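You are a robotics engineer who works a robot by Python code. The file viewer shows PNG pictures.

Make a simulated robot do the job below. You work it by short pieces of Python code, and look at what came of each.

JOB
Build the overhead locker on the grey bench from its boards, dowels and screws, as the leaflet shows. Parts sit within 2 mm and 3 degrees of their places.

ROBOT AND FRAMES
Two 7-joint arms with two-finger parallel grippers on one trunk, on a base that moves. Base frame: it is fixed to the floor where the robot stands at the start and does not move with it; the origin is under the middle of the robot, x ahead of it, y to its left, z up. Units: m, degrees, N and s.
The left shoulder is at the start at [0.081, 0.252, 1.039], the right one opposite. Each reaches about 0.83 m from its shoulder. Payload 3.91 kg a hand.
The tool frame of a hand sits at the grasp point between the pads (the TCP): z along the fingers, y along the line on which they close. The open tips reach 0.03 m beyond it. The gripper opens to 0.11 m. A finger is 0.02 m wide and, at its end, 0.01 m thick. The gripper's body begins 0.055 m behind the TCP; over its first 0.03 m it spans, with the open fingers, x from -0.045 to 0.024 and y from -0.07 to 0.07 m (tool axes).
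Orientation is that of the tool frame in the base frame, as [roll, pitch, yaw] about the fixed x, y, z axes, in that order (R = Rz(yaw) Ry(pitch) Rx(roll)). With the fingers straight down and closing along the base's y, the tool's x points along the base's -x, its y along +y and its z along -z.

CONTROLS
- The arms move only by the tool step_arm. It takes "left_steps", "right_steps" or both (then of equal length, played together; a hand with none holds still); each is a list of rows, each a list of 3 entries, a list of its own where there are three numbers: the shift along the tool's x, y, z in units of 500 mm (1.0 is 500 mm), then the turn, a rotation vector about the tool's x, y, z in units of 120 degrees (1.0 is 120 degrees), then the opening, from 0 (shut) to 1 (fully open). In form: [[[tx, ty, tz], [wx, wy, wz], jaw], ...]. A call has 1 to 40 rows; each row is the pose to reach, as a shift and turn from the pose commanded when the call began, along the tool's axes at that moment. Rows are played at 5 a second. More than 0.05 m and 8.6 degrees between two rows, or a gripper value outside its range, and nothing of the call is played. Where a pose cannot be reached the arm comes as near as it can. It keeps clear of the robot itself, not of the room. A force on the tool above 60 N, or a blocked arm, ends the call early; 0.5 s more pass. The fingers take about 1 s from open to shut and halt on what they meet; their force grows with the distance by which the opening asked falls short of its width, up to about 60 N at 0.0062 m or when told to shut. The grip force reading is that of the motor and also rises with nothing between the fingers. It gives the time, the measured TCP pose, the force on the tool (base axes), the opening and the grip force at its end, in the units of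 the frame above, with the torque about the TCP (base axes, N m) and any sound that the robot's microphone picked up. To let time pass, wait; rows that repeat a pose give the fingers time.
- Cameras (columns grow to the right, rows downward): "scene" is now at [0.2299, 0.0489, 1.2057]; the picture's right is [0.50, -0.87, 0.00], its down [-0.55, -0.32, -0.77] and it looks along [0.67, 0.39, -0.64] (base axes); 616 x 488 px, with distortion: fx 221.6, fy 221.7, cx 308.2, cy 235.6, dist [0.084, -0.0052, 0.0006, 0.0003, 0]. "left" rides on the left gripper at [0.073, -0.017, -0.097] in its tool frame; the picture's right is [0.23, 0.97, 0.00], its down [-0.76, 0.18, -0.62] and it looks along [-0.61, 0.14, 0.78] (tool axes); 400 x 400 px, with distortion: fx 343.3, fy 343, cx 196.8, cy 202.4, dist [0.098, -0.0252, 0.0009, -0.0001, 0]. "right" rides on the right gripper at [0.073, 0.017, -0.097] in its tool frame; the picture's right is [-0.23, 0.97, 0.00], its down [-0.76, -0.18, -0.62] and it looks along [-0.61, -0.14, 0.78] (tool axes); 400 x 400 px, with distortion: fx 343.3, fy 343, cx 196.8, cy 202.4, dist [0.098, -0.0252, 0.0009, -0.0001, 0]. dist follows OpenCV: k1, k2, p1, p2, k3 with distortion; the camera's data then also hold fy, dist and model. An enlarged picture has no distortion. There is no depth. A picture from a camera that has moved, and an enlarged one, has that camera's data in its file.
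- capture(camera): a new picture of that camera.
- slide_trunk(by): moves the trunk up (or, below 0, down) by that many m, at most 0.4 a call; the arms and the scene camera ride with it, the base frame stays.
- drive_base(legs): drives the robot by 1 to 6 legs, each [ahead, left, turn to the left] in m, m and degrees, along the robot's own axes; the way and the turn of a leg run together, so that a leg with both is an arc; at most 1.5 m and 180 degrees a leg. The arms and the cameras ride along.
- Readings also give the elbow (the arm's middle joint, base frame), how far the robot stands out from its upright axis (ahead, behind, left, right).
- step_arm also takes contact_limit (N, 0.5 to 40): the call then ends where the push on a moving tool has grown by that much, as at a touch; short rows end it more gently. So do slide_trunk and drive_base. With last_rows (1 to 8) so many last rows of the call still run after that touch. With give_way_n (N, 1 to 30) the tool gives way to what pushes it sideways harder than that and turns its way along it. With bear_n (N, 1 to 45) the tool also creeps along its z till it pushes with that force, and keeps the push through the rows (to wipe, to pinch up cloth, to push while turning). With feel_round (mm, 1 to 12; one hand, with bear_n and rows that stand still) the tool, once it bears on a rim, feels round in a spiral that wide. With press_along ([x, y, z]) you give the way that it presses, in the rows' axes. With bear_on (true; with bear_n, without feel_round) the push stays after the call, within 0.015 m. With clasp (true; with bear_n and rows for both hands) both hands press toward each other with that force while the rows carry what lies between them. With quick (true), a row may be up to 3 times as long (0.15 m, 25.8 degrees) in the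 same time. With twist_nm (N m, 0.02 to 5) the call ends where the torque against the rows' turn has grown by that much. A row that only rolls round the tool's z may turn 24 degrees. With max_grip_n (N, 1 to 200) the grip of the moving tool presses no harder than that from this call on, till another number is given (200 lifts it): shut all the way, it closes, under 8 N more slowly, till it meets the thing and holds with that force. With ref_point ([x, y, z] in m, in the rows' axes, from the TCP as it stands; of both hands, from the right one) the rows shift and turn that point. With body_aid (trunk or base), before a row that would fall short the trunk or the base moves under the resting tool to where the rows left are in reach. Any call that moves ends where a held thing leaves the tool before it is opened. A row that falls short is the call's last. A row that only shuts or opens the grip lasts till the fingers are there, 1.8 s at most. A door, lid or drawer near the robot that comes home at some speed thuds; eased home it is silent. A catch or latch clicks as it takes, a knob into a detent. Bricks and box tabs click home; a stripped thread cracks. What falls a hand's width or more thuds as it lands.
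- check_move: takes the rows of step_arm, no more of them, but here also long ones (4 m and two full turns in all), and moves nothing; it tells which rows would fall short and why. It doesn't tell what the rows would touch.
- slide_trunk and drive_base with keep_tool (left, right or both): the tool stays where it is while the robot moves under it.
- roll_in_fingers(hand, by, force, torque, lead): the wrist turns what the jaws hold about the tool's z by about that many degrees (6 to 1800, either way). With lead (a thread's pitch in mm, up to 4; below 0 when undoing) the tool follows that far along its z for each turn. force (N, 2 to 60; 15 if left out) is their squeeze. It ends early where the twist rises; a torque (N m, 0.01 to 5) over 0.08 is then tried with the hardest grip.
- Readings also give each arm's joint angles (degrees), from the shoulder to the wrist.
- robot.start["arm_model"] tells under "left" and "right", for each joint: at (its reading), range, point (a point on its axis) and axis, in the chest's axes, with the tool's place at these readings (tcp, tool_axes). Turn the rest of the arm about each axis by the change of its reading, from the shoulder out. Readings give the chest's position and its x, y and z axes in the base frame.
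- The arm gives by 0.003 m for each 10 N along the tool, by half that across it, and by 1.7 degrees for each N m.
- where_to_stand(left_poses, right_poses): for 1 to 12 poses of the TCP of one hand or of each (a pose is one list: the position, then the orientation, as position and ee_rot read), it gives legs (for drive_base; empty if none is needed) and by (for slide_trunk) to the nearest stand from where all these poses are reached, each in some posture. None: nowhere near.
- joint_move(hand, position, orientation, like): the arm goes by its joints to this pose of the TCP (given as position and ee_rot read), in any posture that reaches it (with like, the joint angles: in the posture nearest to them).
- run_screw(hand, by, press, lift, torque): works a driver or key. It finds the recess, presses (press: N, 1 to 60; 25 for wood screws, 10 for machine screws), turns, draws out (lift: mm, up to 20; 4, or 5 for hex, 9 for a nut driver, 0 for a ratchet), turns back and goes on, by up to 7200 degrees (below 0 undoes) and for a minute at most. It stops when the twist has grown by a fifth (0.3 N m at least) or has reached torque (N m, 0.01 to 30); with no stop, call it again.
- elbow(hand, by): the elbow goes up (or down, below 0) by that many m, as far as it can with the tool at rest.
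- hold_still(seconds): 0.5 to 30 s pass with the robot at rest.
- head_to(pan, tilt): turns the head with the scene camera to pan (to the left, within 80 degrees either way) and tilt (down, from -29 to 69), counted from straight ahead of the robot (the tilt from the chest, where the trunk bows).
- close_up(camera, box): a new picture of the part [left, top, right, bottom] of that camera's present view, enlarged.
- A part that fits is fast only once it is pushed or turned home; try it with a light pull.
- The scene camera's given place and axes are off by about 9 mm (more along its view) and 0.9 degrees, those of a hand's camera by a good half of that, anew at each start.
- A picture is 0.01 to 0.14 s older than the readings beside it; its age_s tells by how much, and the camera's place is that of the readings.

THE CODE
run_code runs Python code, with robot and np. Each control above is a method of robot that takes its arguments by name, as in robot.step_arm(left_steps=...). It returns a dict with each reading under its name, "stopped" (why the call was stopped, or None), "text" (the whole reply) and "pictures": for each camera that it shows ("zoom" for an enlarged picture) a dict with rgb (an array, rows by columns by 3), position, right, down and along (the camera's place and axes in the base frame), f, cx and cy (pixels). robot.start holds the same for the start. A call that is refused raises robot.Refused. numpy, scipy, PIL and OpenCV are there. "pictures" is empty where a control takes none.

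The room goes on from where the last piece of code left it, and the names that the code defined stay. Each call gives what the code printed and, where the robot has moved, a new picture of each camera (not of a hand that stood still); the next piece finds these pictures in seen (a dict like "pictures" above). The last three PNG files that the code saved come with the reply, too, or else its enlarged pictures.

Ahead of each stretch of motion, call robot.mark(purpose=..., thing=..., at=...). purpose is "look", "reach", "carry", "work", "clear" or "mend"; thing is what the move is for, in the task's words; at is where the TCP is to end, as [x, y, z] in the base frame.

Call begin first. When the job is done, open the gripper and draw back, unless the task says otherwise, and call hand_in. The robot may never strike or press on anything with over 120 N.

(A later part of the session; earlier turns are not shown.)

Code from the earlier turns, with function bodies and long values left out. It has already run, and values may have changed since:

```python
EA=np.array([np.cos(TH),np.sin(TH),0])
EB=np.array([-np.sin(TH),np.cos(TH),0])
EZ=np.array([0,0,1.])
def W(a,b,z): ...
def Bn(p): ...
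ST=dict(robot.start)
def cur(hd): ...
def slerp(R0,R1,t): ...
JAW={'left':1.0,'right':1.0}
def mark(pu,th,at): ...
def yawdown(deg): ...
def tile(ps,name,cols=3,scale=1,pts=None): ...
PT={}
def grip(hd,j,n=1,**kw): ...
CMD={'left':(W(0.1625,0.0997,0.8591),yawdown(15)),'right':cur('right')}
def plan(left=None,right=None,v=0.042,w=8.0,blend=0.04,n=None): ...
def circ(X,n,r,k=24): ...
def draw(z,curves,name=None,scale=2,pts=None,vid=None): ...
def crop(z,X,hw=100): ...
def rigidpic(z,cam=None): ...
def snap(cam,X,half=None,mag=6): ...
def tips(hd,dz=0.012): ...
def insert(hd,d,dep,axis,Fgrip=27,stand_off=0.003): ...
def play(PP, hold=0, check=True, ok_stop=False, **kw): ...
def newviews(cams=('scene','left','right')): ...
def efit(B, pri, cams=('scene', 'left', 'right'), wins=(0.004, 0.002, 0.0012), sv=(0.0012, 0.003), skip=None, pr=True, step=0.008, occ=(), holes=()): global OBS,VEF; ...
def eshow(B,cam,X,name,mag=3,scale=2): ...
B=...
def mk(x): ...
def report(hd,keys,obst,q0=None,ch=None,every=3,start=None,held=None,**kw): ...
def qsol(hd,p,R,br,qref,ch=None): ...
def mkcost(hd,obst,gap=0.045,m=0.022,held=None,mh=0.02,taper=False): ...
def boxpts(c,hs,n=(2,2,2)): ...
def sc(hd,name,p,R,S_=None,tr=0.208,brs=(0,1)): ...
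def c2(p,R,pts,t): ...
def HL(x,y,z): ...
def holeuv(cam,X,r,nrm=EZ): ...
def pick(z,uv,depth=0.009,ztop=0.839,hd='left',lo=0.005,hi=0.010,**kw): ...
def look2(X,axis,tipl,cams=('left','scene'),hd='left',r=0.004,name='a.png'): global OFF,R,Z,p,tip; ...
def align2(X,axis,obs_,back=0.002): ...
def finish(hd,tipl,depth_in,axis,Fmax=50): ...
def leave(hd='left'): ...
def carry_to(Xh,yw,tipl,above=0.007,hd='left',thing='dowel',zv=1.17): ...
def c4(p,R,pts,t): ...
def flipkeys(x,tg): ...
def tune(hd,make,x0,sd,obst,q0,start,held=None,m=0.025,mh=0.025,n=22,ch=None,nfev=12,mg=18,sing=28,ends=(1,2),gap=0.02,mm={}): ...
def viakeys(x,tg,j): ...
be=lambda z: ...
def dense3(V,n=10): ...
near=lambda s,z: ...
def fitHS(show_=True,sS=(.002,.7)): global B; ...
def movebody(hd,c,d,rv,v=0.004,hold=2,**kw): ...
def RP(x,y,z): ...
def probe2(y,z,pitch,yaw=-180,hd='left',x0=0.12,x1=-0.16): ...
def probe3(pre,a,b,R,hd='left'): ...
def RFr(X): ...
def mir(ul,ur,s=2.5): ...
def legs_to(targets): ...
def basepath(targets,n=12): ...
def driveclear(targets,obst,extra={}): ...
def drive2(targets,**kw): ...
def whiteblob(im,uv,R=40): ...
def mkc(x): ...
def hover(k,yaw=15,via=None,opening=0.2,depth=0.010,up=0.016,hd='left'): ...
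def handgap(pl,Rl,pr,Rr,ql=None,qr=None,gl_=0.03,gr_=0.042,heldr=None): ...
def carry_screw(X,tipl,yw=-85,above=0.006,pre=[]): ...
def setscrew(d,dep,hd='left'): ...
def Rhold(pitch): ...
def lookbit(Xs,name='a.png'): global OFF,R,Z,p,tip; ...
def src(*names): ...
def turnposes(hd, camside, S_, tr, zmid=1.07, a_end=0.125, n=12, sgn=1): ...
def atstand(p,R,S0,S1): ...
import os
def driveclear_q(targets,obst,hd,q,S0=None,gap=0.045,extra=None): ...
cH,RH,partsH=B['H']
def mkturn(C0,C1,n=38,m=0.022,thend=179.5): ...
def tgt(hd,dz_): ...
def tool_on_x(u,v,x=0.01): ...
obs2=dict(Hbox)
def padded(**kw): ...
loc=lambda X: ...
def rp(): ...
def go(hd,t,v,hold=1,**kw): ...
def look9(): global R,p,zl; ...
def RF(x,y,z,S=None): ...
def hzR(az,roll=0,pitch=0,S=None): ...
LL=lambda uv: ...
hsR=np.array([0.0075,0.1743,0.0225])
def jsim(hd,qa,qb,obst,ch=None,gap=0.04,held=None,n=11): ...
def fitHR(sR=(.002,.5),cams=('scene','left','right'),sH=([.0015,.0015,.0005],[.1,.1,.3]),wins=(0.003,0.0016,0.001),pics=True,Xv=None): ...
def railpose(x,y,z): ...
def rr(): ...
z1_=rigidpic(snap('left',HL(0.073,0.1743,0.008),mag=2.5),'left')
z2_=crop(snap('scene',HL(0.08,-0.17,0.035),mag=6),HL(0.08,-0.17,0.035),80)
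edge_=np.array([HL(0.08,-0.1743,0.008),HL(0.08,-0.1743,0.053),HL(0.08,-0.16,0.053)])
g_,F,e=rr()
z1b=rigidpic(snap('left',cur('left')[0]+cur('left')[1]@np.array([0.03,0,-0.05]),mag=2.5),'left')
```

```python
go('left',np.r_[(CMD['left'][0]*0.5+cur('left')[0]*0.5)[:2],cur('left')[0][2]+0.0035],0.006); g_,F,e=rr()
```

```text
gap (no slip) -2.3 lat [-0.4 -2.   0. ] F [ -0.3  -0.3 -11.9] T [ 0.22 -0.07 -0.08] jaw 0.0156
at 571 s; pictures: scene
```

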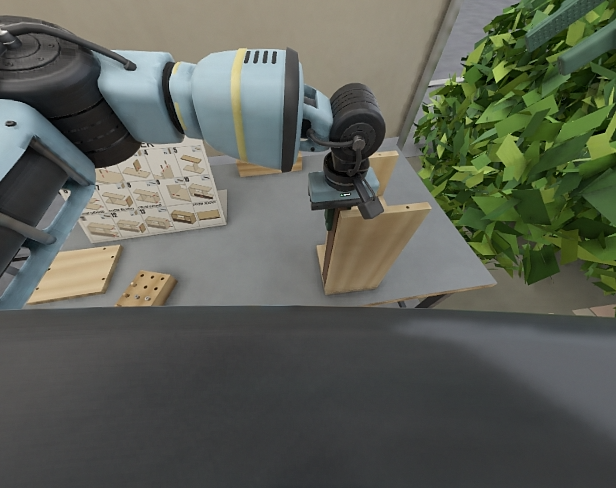

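```python
Rail=(np.array([0.0725,0,0.0305]),hsR); partsH=list(partsH)+[Rail]; B['H']=(B['H'][0],B['H'][1],partsH); cH,RH,_=B['H']
Hbox={('p%d'%i):(cH+RH@c_,RH,h_) for i,(c_,h_) in enumerate(partsH)}; obs2.update(Hbox)
EH={'top':(0.02,0.154),'bot':(0.035,0.0),'rail':(0.0727,0.033)}; XH={k:HL(v[0],0.1743,v[1]) for k,v in EH.items()}
p,R=cur('left'); tip0=np.array([0,0,0.05])
def to_pick(p,R,k,yw,op=0.2):
    g=PT[k]+EZ*0.02; Rp=yawdown(yw)
    return [(p+EZ*0.06,R,None,0.02),(W(0.13,-0.17,1.17),slerp(R,Rp,0.5),op,0.12),(g+EZ*0.06,Rp,op,0.035),(g+EZ*0.016,Rp,op)]
def to_hole(g,Rp,X,yw,tipl=tip0):
    Ri=yawdown(yw); tg=X+EZ*0.007-Ri@tipl
    return [(g+EZ*0.06,Rp,0,0.03),(W(0.5*(Bn(tg)[0]+0.11),-0.15,1.18),slerp(Rp,Ri,0.55),0,0.1),(tg+EZ*0.028+EB*0.07,Ri,0,0.04),(tg+EZ*0.012,Ri,0,0.01),(tg,Ri,0)]
q=np.array(ST['left_joint angles']); st=(p+EZ*0.04,R,0.25)
for k,hname,ywp,ywi in(('D03','top',-66,-100),('D02','bot',-66,-100),('D01','rail',-66,-100)):
    ks=to_pick(st[0],st[1],k,ywp); print(k); Q=report('left',ks,obs2,q0=q,start=st,every=30); g=PT[k]+EZ*0.02
    ks=to_hole(g,yawdown(ywp),XH[hname],ywi); Q=report('left',ks,obs2,q0=Q[-1],start=(g,yawdown(ywp),0),every=30,held=np.array([tip0])); q=Q[-1]; st=(ks[-1][0]-EZ*0.02,ks[-1][1],0)
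    print('  handgap',handgap(ks[-1][0],ks[-1][1],*cur('right'),q,ST['right_joint angles']))
```

```text
D03
   0 [113, 5, -94, 92, -76, 87, -85] elb [0.1, -0.07, 1.34] tcp [0.09, -0.37, 1.14] 
   19 [95, 79, -102, 121, -107, 82, -171] elb [-0.08, 0.29, 1.24] tcp [0.15, 0.17, 0.88] err 163
rows 20 margin 1.0 maxstep 8.0 maxerr 165.8 {'p0': (0.018, 1), 'block': (0.004, 19), 'p4': (-0.002, 0)}
   0 [94, 79, -102, 120, -108, 81, -172] elb [-0.07, 0.29, 1.24] tcp [0.15, 0.17, 0.87] err 160
   20 [123, 1, -101, 84, -77, 75, -172] elb [0.07, -0.08, 1.39] tcp [0.21, -0.43, 1.2] err 115
rows 21 margin 0.0 maxstep 23.0 maxerr 160.3 {'p2': (0.025, 20), 'bench': (0.057, 0), 'block': (-0.004, 0), 'held-p2': (0.007, 20), 'held-bench': (0.039, 0), 'held-block': (-0.022, 0)}
  handgap 0.12
D02
   0 [122, 1, -102, 84, -77, 75, -172] elb [0.08, -0.08, 1.38] tcp [0.21, -0.43, 1.19] err 113
   21 [75, 79, -70, 123, -101, 97, -172] elb [-0.08, 0.29, 1.23] tcp [0.12, 0.18, 0.88] err 208
rows 22 margin 0.0 maxstep 38.0 maxerr 211.5 {'p2': (0.014, 0), 'block': (0.003, 21)}
   0 [73, 78, -71, 122, -102, 96, -172] elb [-0.08, 0.29, 1.22] tcp [0.12, 0.18, 0.87] err 205
   20 [107, -2, -76, 91, -82, 103, -172] elb [0.09, -0.11, 1.31] tcp [0.05, -0.41, 1.2] err 17
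rows 21 margin 0.0 maxstep 71.0 maxerr 204.9 {'p0': (0.025, 20), 'bench': (0.056, 0), 'block': (-0.005, 0), 'p4': (0.037, 20), 'held-p0': (0.007, 20), 'held-bench': (0.038, 0), 'held-block': (-0.023, 0), 'held-p4': (0.027, 18)}
  handgap 0.101
D01
   0 [105, -2, -76, 92, -84, 103, -172] elb [0.09, -0.11, 1.3] tcp [0.05, -0.41, 1.19] err 16
   21 [93, 87, -94, 130, -103, 90, -172] elb [-0.12, 0.31, 1.25] tcp [0.1, 0.19, 0.87] err 195
rows 22 margin 0.0 maxstep 103.0 maxerr 196.7 {'p0': (0.013, 0), 'block': (0.003, 21), 'p4': (0.029, 0)}
   0 [92, 86, -95, 129, -104, 88, -172] elb [-0.12, 0.31, 1.25] tcp [0.1, 0.19, 0.87] err 193
   19 [99, 3, -67, 95, -88, 113, -172] elb [0.1, -0.08, 1.27] tcp [0.09, -0.37, 1.2] err 29
rows 20 margin 0.0 maxstep 28.0 maxerr 193.2 {'p0': (0.027, 19), 'bench': (0.056, 0), 'block': (-0.005, 0), 'p4': (0.025, 19), 'held-p0': (0.026, 19), 'held-bench': (0.038, 0), 'held-block': (-0.023, 0), 'held-p4': (0.007, 19)}
  handgap 0.139
at 571 s; pictures: none, as the robot has not moved
```

```python
for ywp,ywi in((110,75),(110,60)):
  q=np.array(ST['left_joint angles']); st=(p+EZ*0.04,R,0.25)
  for k,hname in(('D03','top'),('D02','bot'),('D01','rail')):
    ks=to_pick(st[0],st[1],k,ywp); print(k,ywp,ywi); Q=report('left',ks,obs2,q0=q,start=st,every=0); print(Q[-1].round()); g=PT[k]+EZ*0.02
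    ks=to_hole(g,yawdown(ywp),XH[hname],ywi); Q=report('left',ks,{k_:obs2[k_] for k_ in('p0','p2','p4')},q0=Q[-1],start=(g,yawdown(ywp),0),every=0,held=np.array([tip0])); q=Q[-1]; st=(ks[-1][0]-EZ*0.02,ks[-1][1],0)
    print(q.round(),'  handgap',handgap(ks[-1][0],ks[-1][1],*cur('right'),q,ST['right_joint angles']))
```

```text
D03 110 75
rows 21 margin 24.0 maxstep 7.0 maxerr 0.0 {'p0': (0.018, 1), 'block': (0.004, 20), 'p4': (-0.002, 0)}
[  97.   78. -122.  101.  -97.   57.  -34.]
rows 21 margin 11.0 maxstep 11.0 maxerr 0.0 {'p2': (0.025, 20), 'held-p2': (0.007, 20)}
[117. -12. -97.  45. -70.  95. -38.]   handgap 0.085
D02 110 75
rows 22 margin 11.0 maxstep 15.0 maxerr 0.0 {'p2': (0.014, 0), 'block': (0.003, 21)}
[  99.   82. -125.  105. -100.   57.  -34.]
rows 21 margin 20.0 maxstep 7.0 maxerr 0.0 {'p0': (0.025, 20), 'p4': (0.038, 20), 'held-p0': (0.007, 20), 'held-p4': (0.027, 18)}
[123.  -1. -94.  88. -65.  87.  -7.]   handgap 0.05
D01 110 75
rows 22 margin 19.0 maxstep 6.0 maxerr 0.0 {'p0': (0.013, 0), 'block': (0.003, 21), 'p4': (0.03, 0)}
[ 101.   87. -128.  109. -103.   57.  -34.]
rows 20 margin 18.0 maxstep 7.0 maxerr 0.0 {'p0': (0.027, 19), 'p4': (0.025, 19), 'held-p0': (0.026, 19), 'held-p4': (0.007, 19)}
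[123.   5. -95.  90. -66.  87. -12.]   handgap 0.087
D03 110 60
rows 21 margin 24.0 maxstep 7.0 maxerr 0.0 {'p0': (0.018, 1), 'block': (0.004, 20), 'p4': (-0.002, 0)}
[  97.   78. -122.  101.  -97.   57.  -34.]
rows 21 margin 11.0 maxstep 11.0 maxerr 0.0 {'p2': (0.025, 20), 'held-p2': (0.007, 20)}
[116. -12. -96.  45. -71.  95. -53.]   handgap 0.072
D02 110 60
rows 22 margin 11.0 maxstep 15.0 maxerr 0.0 {'p2': (0.013, 0), 'block': (0.003, 21)}
[  99.   82. -125.  105. -100.   57.  -34.]
rows 21 margin 20.0 maxstep 7.0 maxerr 0.0 {'p0': (0.025, 20), 'p4': (0.036, 20), 'held-p0': (0.007, 20), 'held-p4': (0.027, 18)}
[123.  -1. -93.  88. -66.  88. -22.]   handgap 0.058
D01 110 60
rows 22 margin 19.0 maxstep 6.0 maxerr 0.0 {'p0': (0.013, 0), 'block': (0.003, 21), 'p4': (0.028, 0)}
[ 101.   87. -128.  109. -103.   57.  -34.]
rows 20 margin 18.0 maxstep 7.0 maxerr 0.0 {'p0': (0.027, 19), 'p4': (0.025, 19), 'held-p0': (0.026, 19), 'held-p4': (0.007, 19)}
[122.   5. -95.  90. -66.  88. -26.]   handgap 0.088
at 571 s; pictures: none, as the robot has not moved
```

```python
mark('clear','rail',cur('left')[0]+EZ*0.1)
go('left',CMD['left'][0]-EZ*0.0035,0.005,hold=0); print(ST['left_contact_force']); o=grip('left',0.25); assert not o['stopped']
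p,R=CMD['left']
def hover2(k,via,yaw=110,op=0.2):
    X=PT[k]; g=X+EZ*0.02; Rp=yawdown(yaw); mark('reach','dowel' if k[0]=='D' else 'screw',g)
    keys=via+[(g+EZ*0.06,Rp,op,0.035),(g+EZ*0.016,Rp,op)]; PP=plan(left=keys); loaded=np.linalg.norm(ST['left_contact_force'])>12
    if loaded: assert all(abs(r[2]-JAW['left'])<0.005 for r in PP['left'][:6])
    o=play(PP,hold=1,**({'loaded_ok':True} if loaded else {})); newviews(('left',))
    z=rigidpic(snap('left',X,mag=3),'left'); draw(z,([circ(X,EZ,0.003),circ(X-[0,0,.002],EZ,0.004)] if k[0]=='D' else [circ(X,EZ,0.005),circ(X*[1,1,0]+[0,0,0.826],EZ,0.0045)])+tips('left',0),'a.png',2); return g,z
g,z=hover2('D03',[(p+EZ*0.115,R,0.25,0.015),(W(0.12,-0.17,1.18),slerp(R,yawdown(110),0.5),0.2,0.12)])
newviews(('scene','right')); B.update(efit({'H':B['H']},{'H':([.002,.002,.0005],[.15,.15,.6])},cams=('scene','right'),wins=(0.003,0.0016,0.001)))
XH={k:HL(v[0],0.1743,v[1]) for k,v in EH.items()}
tile([eshow(B,'scene',HL(0.05,0.05,0.05),None,2.6,1.6),eshow(B,'right',None,None,1,2)],'b.png',2)
```

```text
[-1.8, 1.0, -7.2]
t 573.0 stopped: None
left B [ 0.0902 -0.3698  1.0889] rpyB [179.8   0.3 178.7] F [-0.6 -0.2  0.1] T [-0.03  0.03 -0.03] gap 0.0279 gf 0.1 q [109.1, 5.0, -97.9, 93.6, -79.9, 82.7, -84.0] elb [ 0.102 -0.067  1.313]
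left joints allow a turn about the tool's z of: [80.0, -270.0]|stops so far: 1, the hardest at 118 N
t 577.9 stopped: None
left B [0.1506 0.1645 0.8766] rpyB [-179.8    0.   -70. ] F [ 0.2  0.1 -0.4] T [-0.   -0.02  0.03] gap 0.0225 gf 0.0 q [98.5, 77.6, -123.9, 101.6, -97.9, 56.7, -33.4] elb [-0.074  0.288  1.24 ]
left joints allow a turn about the tool's z of: [130.0, -200.0]|stops so far: 1, the hardest at 118 N
 err mm [-2.  -1.1  0.8] deg [ 0.07 -0.19  0.  ]
H moved [ 0.1  1.8 -0.2] [0.04 0.   0.05] -> [ 0.0515 -0.4396  0.9688] [90.01 -0.   88.52] sd [1.   1.   0.44]
n {'scene': 245, 'right': 164} med res mm 0.133 grow -0.11 {'scene': ([-0.4, -0.7, 0.5], [0.06, -0.01, -0.03]), 'right': ([0.4, 0.1, 0.4], [-0.22, -0.03, -0.09])}
at 578 s; pictures: scene, left, a.png, b.png
```

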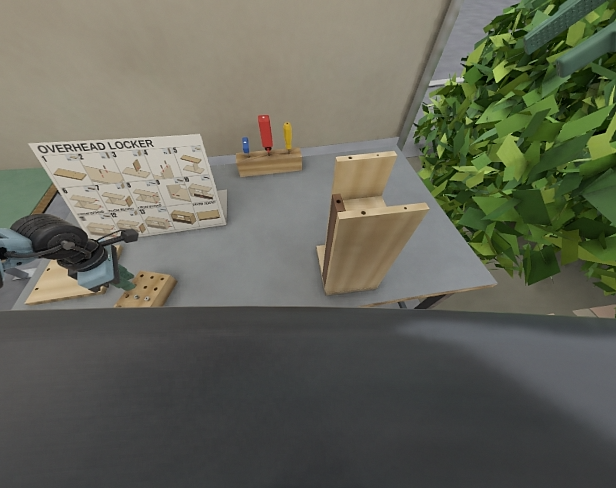

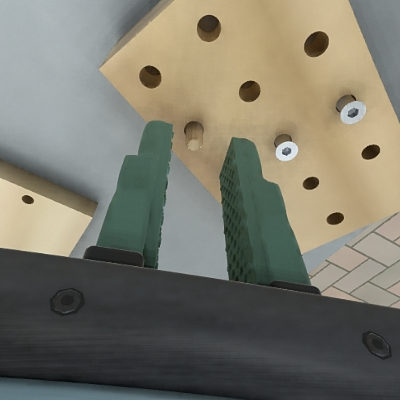

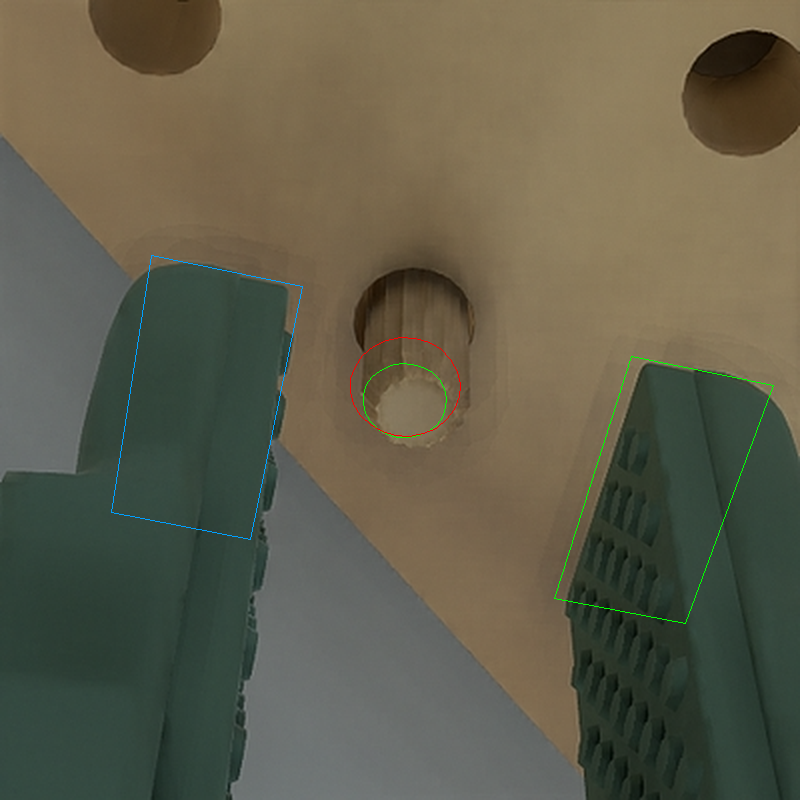

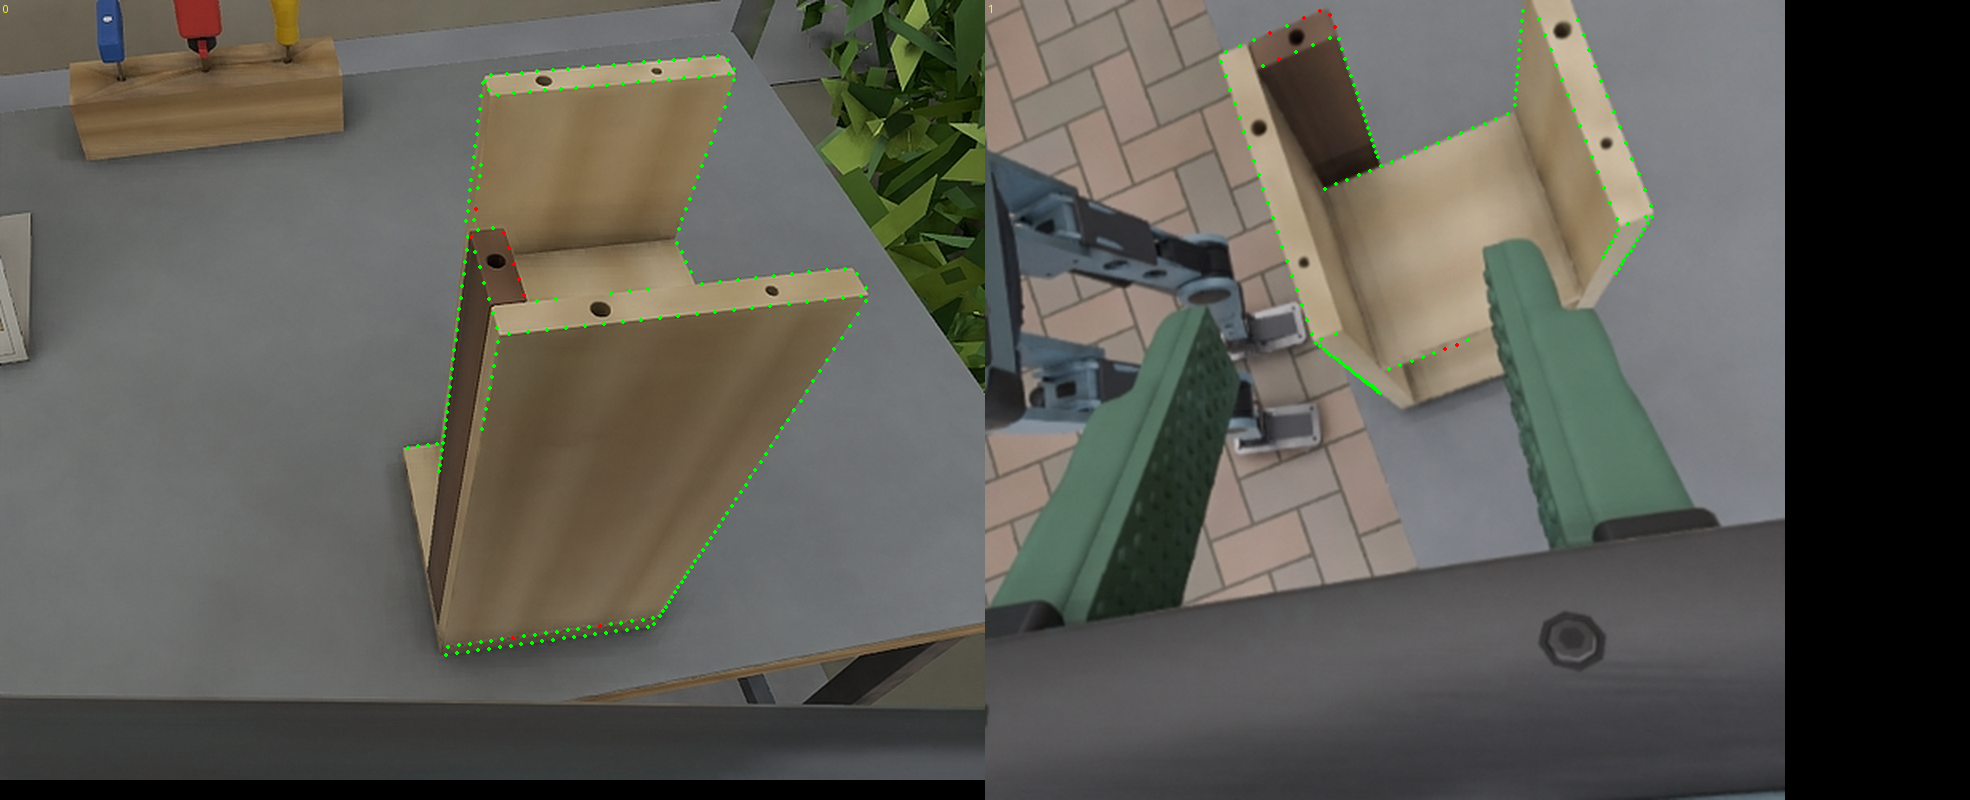

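```python
t=pick(z,(414,411),depth=0.009,ztop=0.839,max_grip_n=200); tipl=t+[0,0,0.030]
def carry2(X,yw,tipl,thing='dowel'):
    ks=to_hole(CMD['left'][0],CMD['left'][1],X,yw,tipl); ks[0]=ks[0][:3]+(0.025,)
    mark('carry',thing,ks[-1][0]); return play(plan(left=ks),hold=2)
o=carry2(XH['top'],75,tipl); look2(XH['top'],-EZ,tipl,cams=('left','scene','right'))
```

```text
top at [0.1514 0.1663 0.839 ]
t 578.9 stopped: None
left B [0.1521 0.1669 0.8599] rpyB [-179.8    0.   -70. ] F [ 0.1 -0.3  1. ] T [-0.01  0.01 -0.03] gap 0.0225 gf 0.0 q [96.2, 76.1, -124.3, 99.2, -97.7, 53.9, -34.0] elb [-0.062  0.289  1.235]
left joints allow a turn about the tool's z of: [130.0, -200.0]|stops so far: 1, the hardest at 118 N
 err mm [-1.3 -0.5  0.7] deg [ 0.07 -0.19  0.  ]
   left over [-0.7 -0.6  0.1]
t 579.5 stopped: None
left B [0.1518 0.1667 0.8599] rpyB [-179.8    0.   -70. ] F [-1.3 -0.2  0.2] T [-0.    0.08 -0.02] gap 0.0062 gf 59.7 q [96.2, 76.0, -124.3, 99.2, -97.6, 54.0, -34.0] elb [-0.062  0.289  1.235]
left joints allow a turn about the tool's z of: [130.0, -200.0]|stops so far: 1, the hardest at 118 N
top in tool [0.0002 0.     0.0209]
t 584.5 stopped: None
left B [ 0.2056 -0.423   1.2011] rpyB [-179.9    0.3 -105. ] F [ 0.6 -0.2 -0.5] T [-0.    0.01  0.01] gap 0.0061 gf 60.1 q [116.6, -11.5, -95.9, 45.5, -71.0, 95.9, -37.9] elb [ 0.063 -0.157  1.348]
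left joints allow a turn about the tool's z of: [130.0, -210.0]|stops so far: 1, the hardest at 118 N
 err mm [-0.5  0.3  0.1] deg [ 0.26 -0.17 -0.  ]
at 585 s; pictures: scene, left
```

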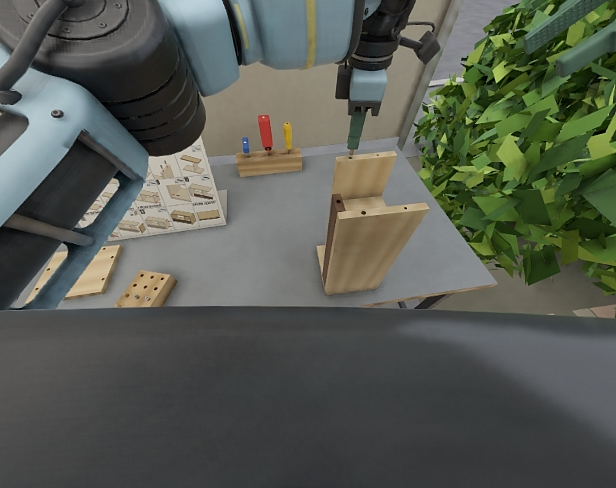

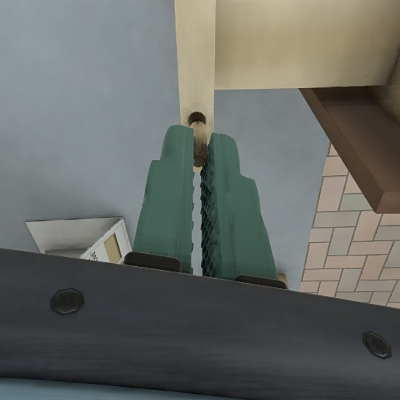

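View a.png

```text
The path a.png is not an absolute path, it should start with `/`. Maybe you meant /a.png?
```

```python
look2(XH['top'],-EZ,tipl,cams=('left','scene')); print(os.getcwd())
```

```text
/workdir/runs/start0
at 585 s; pictures: a.png
```

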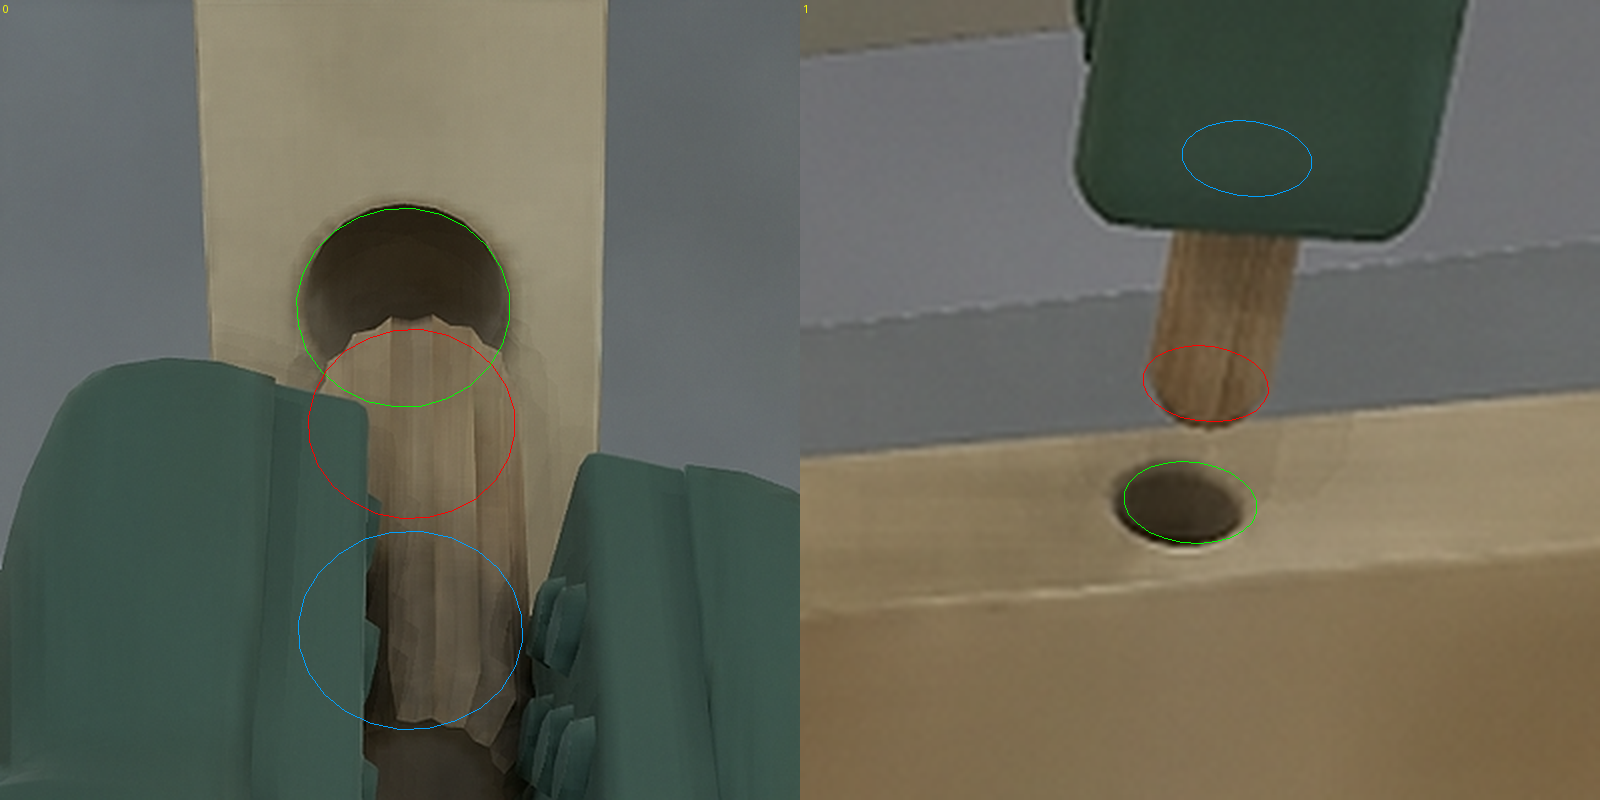

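```python
def setdowel(X,obs_):
    global tipl
    d,dep=align2(X,-EZ,obs_,back=0.0015)
    mark('work','press the dowel home',cur('left')[0]+d-EZ*(dep+0.012))
    p0=cur('left')[0].copy()
    ok=insert('left',d,dep,-EZ)
    return ok,(p0[2]-dep-cur('left')[0][2])
ok,din=setdowel(XH['top'],{'left':((404,304),(415,412)),'scene':((1177,507),(1212,388))}); print(ok,din)
```

```text
left [ 0.44 -0.48  0.  ]
  scene [-0.18  0.96  0.  ]
lateral [0.49 0.65 0.  ] to mouth 7.1
  in -3.5 mm lat [-0.8 -0.2  0. ] F [ 0.6 -1.1  0. ] None
  in 3.1 mm lat [ 1.1 -0.8  0. ] F [-1.7 -0.6  4.3] None
  in 12.5 mm lat [ 0.1 -1.   0. ] F [-1.5 -0.1 26.5] None
True 0.012493861697893793
at 588 s; pictures: scene, left
```

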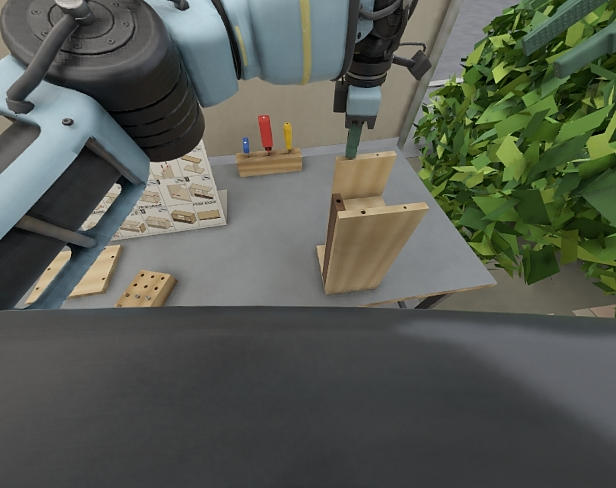

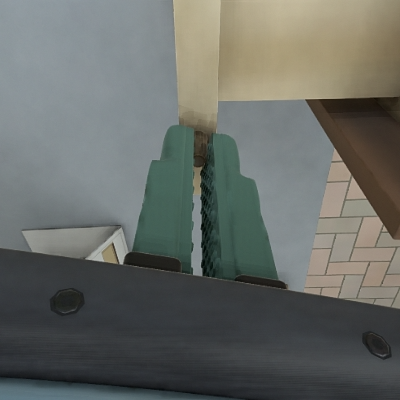

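```python
Xb=finish('left',tipl,din,-EZ)
```

```text
t 588.8 stopped: None
left B [ 0.2063 -0.4235  1.1815] rpyB [-179.9    0.  -105.1] F [-0.9  1.3 -4.1] T [-0.09  0.    0.01] gap 0.0061 gf 60.2 q [115.0, -10.3, -96.4, 48.4, -72.0, 93.7, -36.6] elb [ 0.068 -0.149  1.34 ]
left joints allow a turn about the tool's z of: [130.0, -210.0]|stops so far: 1, the hardest at 118 N
 err mm [-0.6 -1.2  0.4] deg [-0.03 -0.1  -0.1 ]
t 590.0 stopped: None
left B [ 0.2066 -0.4238  1.1812] rpyB [-179.8    0.  -105.1] F [-0.1 -0.5 -0.7] T [0. 0. 0.] gap 0.0151 gf 0.1 q [114.9, -10.4, -96.5, 48.2, -72.0, 93.7, -36.7] elb [ 0.067 -0.151  1.343]
left joints allow a turn about the tool's z of: [130.0, -210.0]|stops so far: 1, the hardest at 118 N
t 590.7 stopped: None
left B [ 0.205  -0.4222  1.1963] rpyB [-179.9    0.  -105.1] F [-1.1  0.5  0.2] T [-0.03 -0.    0.05] gap 0.0151 gf 0.0 q [116.1, -11.1, -95.7, 46.3, -71.5, 95.3, -37.6] elb [ 0.064 -0.153  1.35 ]
left joints allow a turn about the tool's z of: [130.0, -210.0]|stops so far: 1, the hardest at 118 N
 err mm [-1.6  0.6 -0.3] deg [-0.03 -0.1  -0.1 ]
tips over dowel by 5.7
t 591.3 stopped: None
left B [ 0.2051 -0.422   1.1965] rpyB [-179.9    0.  -105.1] F [-0.5  0.5 -0.4] T [-0.02 -0.02 -0.02] gap 0.0 gf 45.8 q [116.1, -11.1, -95.7, 46.3, -71.5, 95.3, -37.6] elb [ 0.064 -0.153  1.35 ]
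left joints allow a turn about the tool's z of: [130.0, -210.0]|stops so far: 1, the hardest at 118 N
  out 15.9 F [ 1.2 -3.5 30.9] gap 0.0 None
  out 10.0 F [ 1.  -0.9 43.4] gap 0.0 None
  out 9.5 F [ 0.8 -2.2 46.1] gap 0.0 None
  out 9.5 F [ 1.2 -3.1 49.4] gap 0.0 None
at 595 s; pictures: scene, left
```

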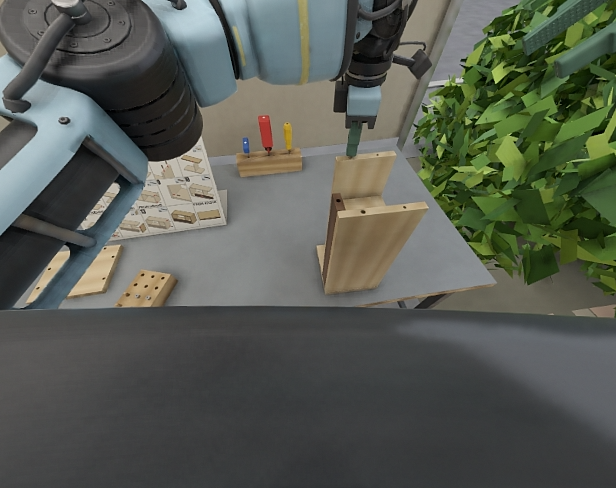

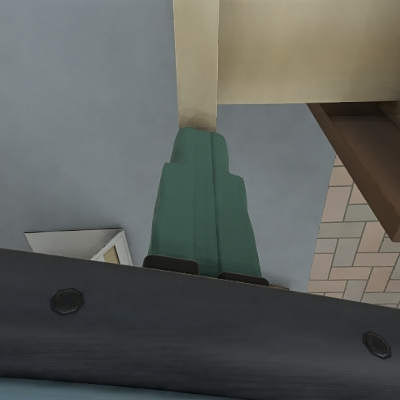

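```python
def leave2():
    p,R=CMD['left']; pa=cur('left')[0]
    return [(np.r_[p[:2],pa[2]+0.04],R,0,0.015),(W(0.13,-0.17,1.19),slerp(R,yawdown(110),0.5),0,0.1)]
g,z=hover2('D02',leave2())
```

```text
t 600.2 stopped: None
left B [0.1257 0.1778 0.8749] rpyB [180.    0.  -70.1] F [ 0.6 -0.7  0.3] T [ 0.01 -0.01 -0.01] gap 0.0221 gf 0.0 q [97.6, 82.4, -123.2, 105.2, -100.4, 57.1, -34.0] elb [-0.095  0.302  1.234]
left joints allow a turn about the tool's z of: [130.0, -200.0]|stops so far: 1, the hardest at 118 N
 err mm [ 1.   1.2 -0.2] deg [ 0.  -0.  -0.1]
at 600 s; pictures: scene, left, a.png
```

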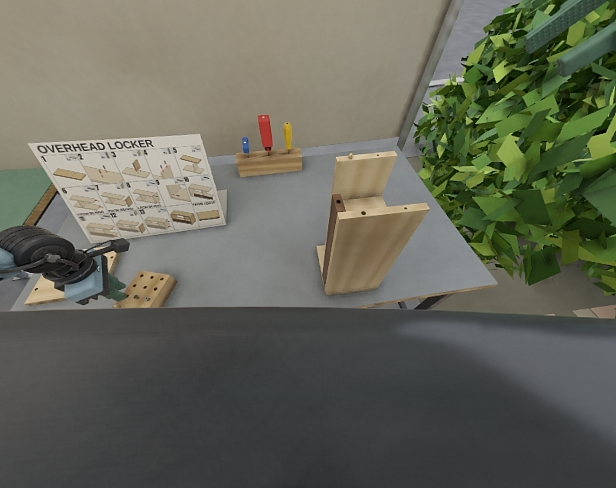

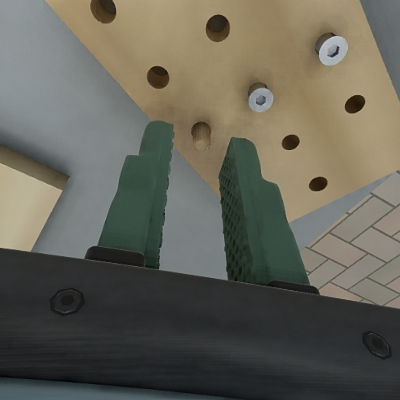

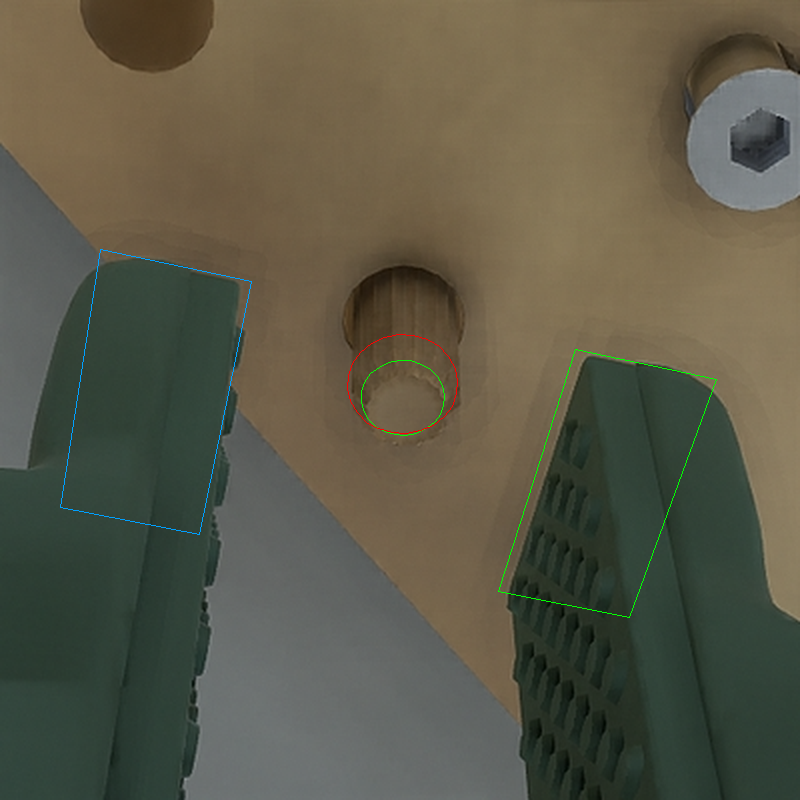

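```python
t=pick(z,(404,408),depth=0.009,ztop=0.839,max_grip_n=200); tipl=t+[0,0,0.030]
o=carry2(XH['bot'],68,tipl); look2(XH['bot'],-EZ,tipl)
```

```text
top at [0.1242 0.1773 0.839 ]
t 601.4 stopped: None
left B [0.1223 0.1761 0.8621] rpyB [180.    0.  -70.1] F [ 0.2  0.1 -0.2] T [-0.02  0.01 -0.04] gap 0.0221 gf 0.1 q [95.6, 81.2, -123.8, 104.2, -101.0, 54.6, -33.2] elb [-0.092  0.303  1.235]
left joints allow a turn about the tool's z of: [140.0, -200.0]|stops so far: 1, the hardest at 118 N
 err mm [-0.9 -0.   1.9] deg [ 0.  -0.  -0.1]
   left over [ 1.9  1.2 -2.1]
t 601.9 stopped: None
left B [0.1223 0.1761 0.8621] rpyB [180.    0.  -70.1] F [0.1 0.6 0.6] T [ 0.01  0.01 -0.04] gap 0.006 gf 59.8 q [95.6, 81.2, -123.8, 104.2, -101.0, 54.6, -33.2] elb [-0.092  0.303  1.235]
left joints allow a turn about the tool's z of: [140.0, -200.0]|stops so far: 1, the hardest at 118 N
top in tool [-0.0005  0.      0.0231]
t 606.7 stopped: None
left B [ 0.0508 -0.408   1.2036] rpyB [ 180.     0.2 -111.9] F [-0.   0.5  0.5] T [ 0.01  0.   -0.01] gap 0.0059 gf 60.2 q [121.8, -1.9, -91.2, 87.1, -66.8, 89.5, -13.2] elb [ 0.069 -0.099  1.385]
left joints allow a turn about the tool's z of: [160.0, -180.0]|stops so far: 1, the hardest at 118 N
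 err mm [-1.4 -3.   0.4] deg [ 0.19 -0.07  0.1 ]
at 607 s; pictures: scene, left, a.png
```

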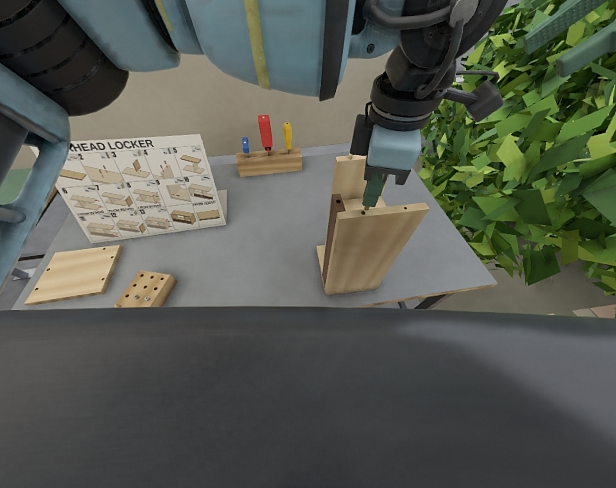

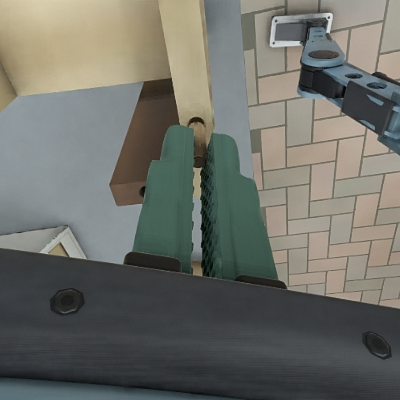

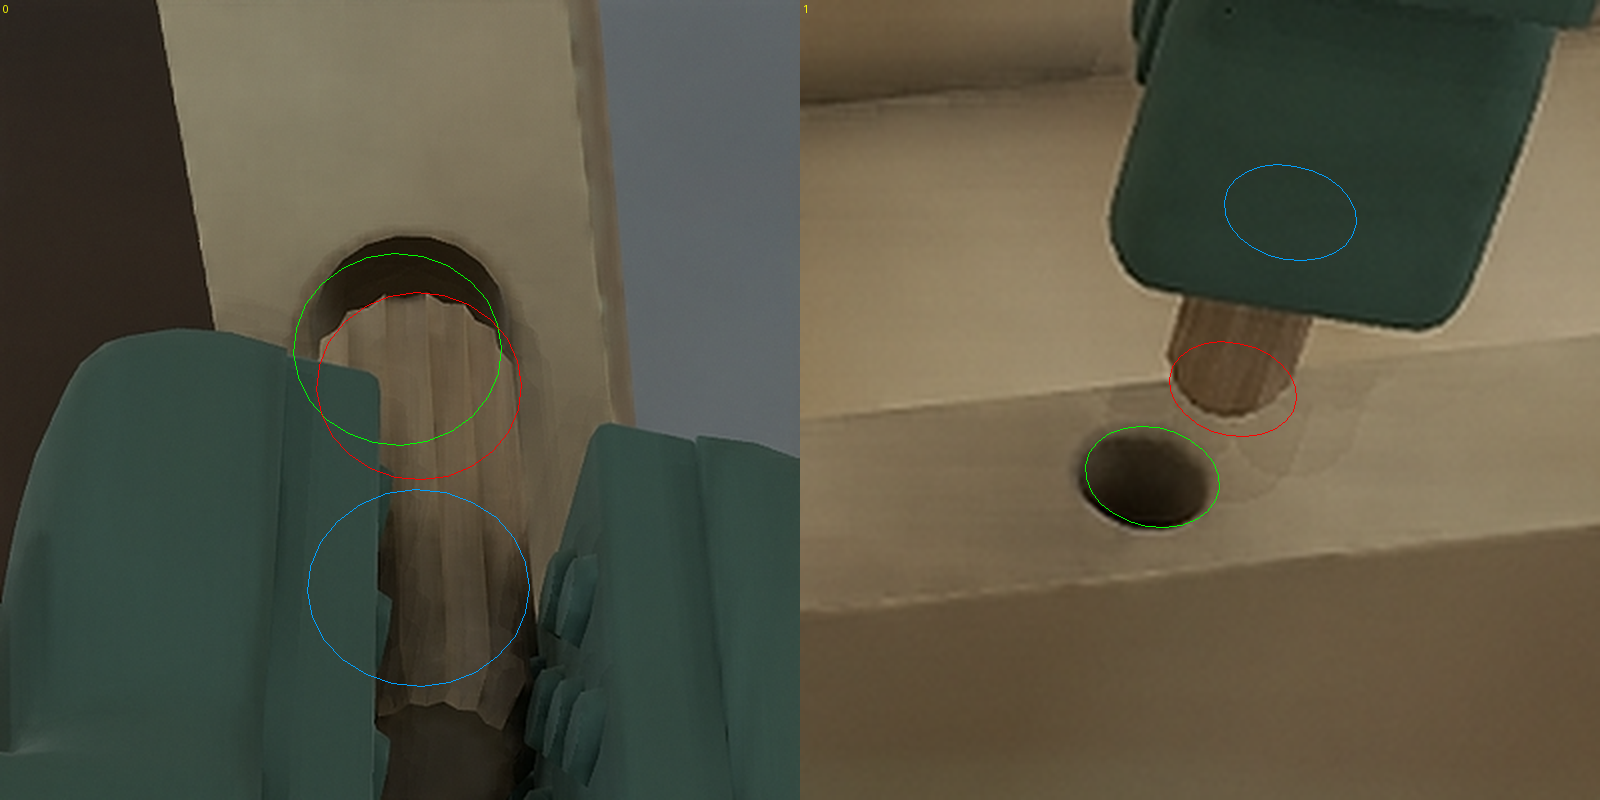

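```python
tipl=tipl-[0,0,0.0018]; tip=p+R@tipl
ok,din=setdowel(XH['bot'],{'left':((408,332),(415,387)),'scene':((1143,480),(1232,366))}); print(ok,din)
if ok and din>0.009: Xb=finish('left',tipl,din,-EZ)
```

```text
left [0.75 2.75 0.  ]
  scene [0.38 3.43 0.  ]
lateral [0.81 3.15 0.  ] to mouth 9.2
  in -3.1 mm lat [-1.2 -1.4  0. ] F [-0.4  0.3 -0.5] None
  in 6.2 mm lat [1.2 0.2 0. ] F [-0.9 -1.5  3.9] None
  in 16.7 mm lat [-0.2  1.4  0. ] F [ 1.3  1.2 20.6] None
True 0.016713970770539932
t 611.5 stopped: None
left B [ 0.0524 -0.4037  1.1757] rpyB [ 179.8    0.3 -111.8] F [-1.5 -1.4 -5.3] T [-0.08  0.05 -0.01] gap 0.0059 gf 60.0 q [119.6, -1.1, -93.0, 89.6, -69.0, 87.2, -12.1] elb [ 0.079 -0.096  1.37 ]
left joints allow a turn about the tool's z of: [160.0, -200.0]|stops so far: 1, the hardest at 118 N
 err mm [-0.8 -1.1 -3.1] deg [0.35 0.07 0.2 ]
t 612.9 stopped: None
left B [ 0.0522 -0.4037  1.1761] rpyB [ 179.9    0.2 -111.9] F [-0.8 -0.2  0.1] T [0.03 0.03 0.  ] gap 0.0149 gf 0.0 q [119.6, -1.1, -93.0, 89.7, -69.0, 87.2, -12.0] elb [ 0.076 -0.096  1.373]
left joints allow a turn about the tool's z of: [160.0, -200.0]|stops so far: 1, the hardest at 118 N
t 613.6 stopped: None
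left B [ 0.0517 -0.4038  1.1931] rpyB [ 179.9    0.2 -111.9] F [ 0.6  0.1 -0.8] T [ 0.01 -0.02  0.  ] gap 0.0149 gf 0.0 q [120.8, -1.0, -91.7, 88.7, -67.8, 88.8, -12.6] elb [ 0.074 -0.097  1.379]
left joints allow a turn about the tool's z of: [160.0, -200.0]|stops so far: 1, the hardest at 118 N
 err mm [-0.8 -1.6  0.7] deg [0.22 0.02 0.1 ]
tips over dowel by 6.7
t 614.2 stopped: None
left B [ 0.0516 -0.404   1.1933] rpyB [ 179.9    0.2 -111.9] F [ 0.  -0.6 -0.7] T [0.   0.   0.01] gap 0.0 gf 45.8 q [120.8, -1.1, -91.7, 88.6, -67.8, 88.8, -12.6] elb [ 0.078 -0.095  1.381]
left joints allow a turn about the tool's z of: [160.0, -200.0]|stops so far: 1, the hardest at 118 N
  out 12.8 F [ 2.9  4.6 37.3] gap 0.0 None
  out 10.2 F [ 2.8  4.  44.4] gap 0.0 None
  out 8.9 F [ 3.3  1.7 48.7] gap 0.0 None
at 617 s; pictures: scene, left
```

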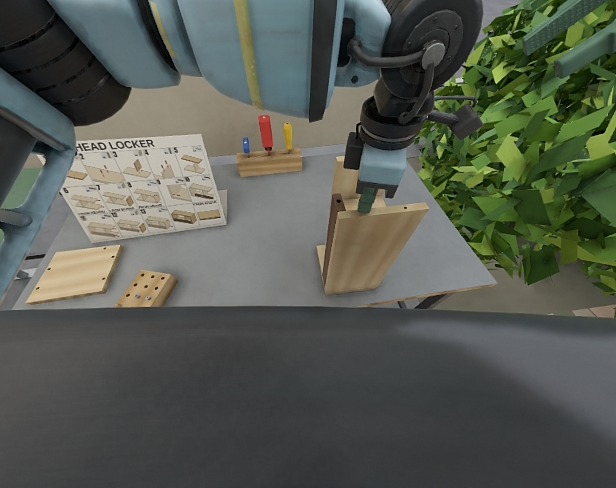

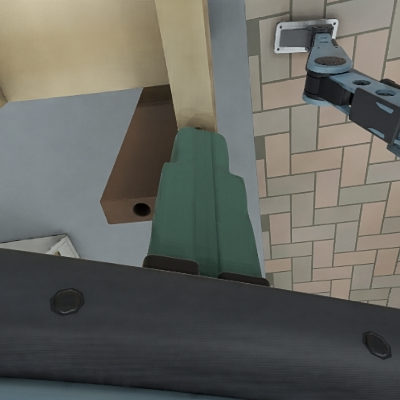

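```python
z0=cur('left')[0][2]; go('left',CMD['left'][0]-EZ*0.002,0.002); print('moved',round((z0-cur('left')[0][2])*1e3,2),ST['left_contact_force'])
newviews(('scene',)); X=XH['bot']; zs=crop(snap('scene',X,mag=6),X,100); draw(zs,[circ(X,EZ,0.004),circ(X+EZ*0.0095,EZ,0.004)],'a.png',4); print('tips above the end',round((cur('left')[0][2]-0.03-X[2])*1e3,1))
```

```text
moved 0.1 [-4.7, 4.7, 52.5]
tips above the end 8.8
at 618 s; pictures: scene, a.png
```

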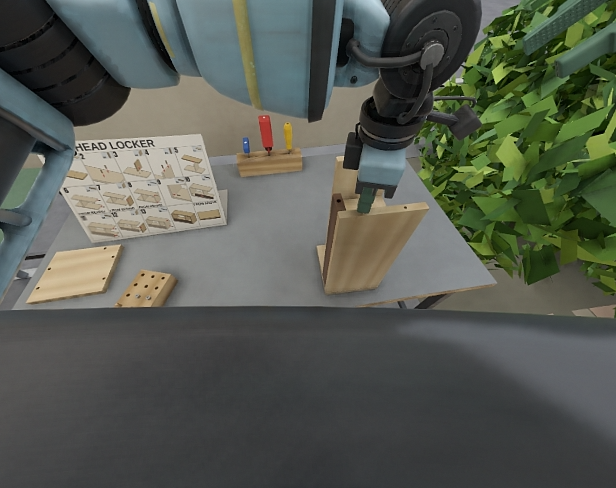

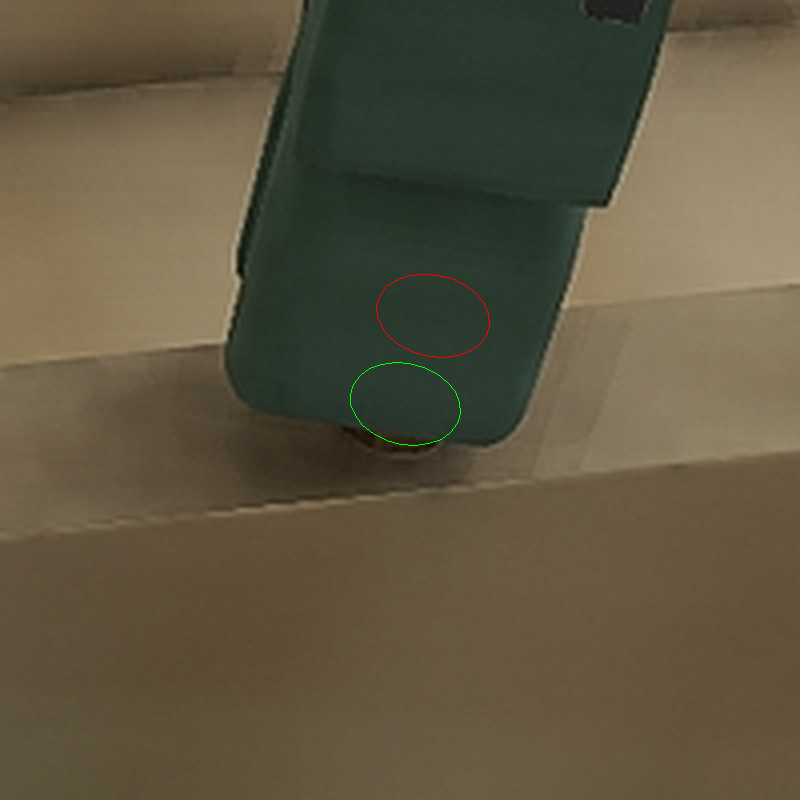

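```python
g,z=hover2('D01',leave2())
newviews(('scene','right')); B.update(efit({'H':B['H']},{'H':([.002,.002,.0005],[.15,.15,.6])},cams=('scene','right'),wins=(0.003,0.0016,0.001)))
XH={k:HL(v[0],0.1743,v[1]) for k,v in EH.items()}
ims=[]
for k in('top','bot','rail'):
    X=XH[k]; zs=crop(snap('scene',X,mag=6),X,66); ims.append(draw(zs,[circ(X,EZ,0.004),circ(X+EZ*0.0095,EZ,0.003)],None,4))
tile(ims,'b.png',3)
```

```text
t 622.6 stopped: None
left B [0.0983 0.1881 0.8754] rpyB [179.9   0.  -70. ] F [ 0.5  0.  -0.4] T [ 0.02 -0.01  0.  ] gap 0.0219 gf 0.0 q [90.9, 87.9, -116.8, 109.5, -103.3, 57.7, -34.5] elb [-0.125  0.313  1.235]
left joints allow a turn about the tool's z of: [130.0, -200.0]|stops so far: 1, the hardest at 118 N
 err mm [0.8 0.4 0.9] deg [-0.03  0.09  0.  ]
H moved [ 0.4  1.1 -0. ] [ 0.01 -0.   -0.06] -> [ 0.0519 -0.4385  0.9688] [90.   -0.01 88.46] sd [1.   1.   0.44]
n {'scene': 250, 'right': 157} med res mm 0.121 grow -0.09 {'scene': ([0.1, -0.2, 0.5], [0.07, -0.01, -0.01]), 'right': ([-0.2, -0.2, -0.2], [-0.19, 0.0, 0.02])}
at 623 s; pictures: scene, right, left, a.png, b.png
```

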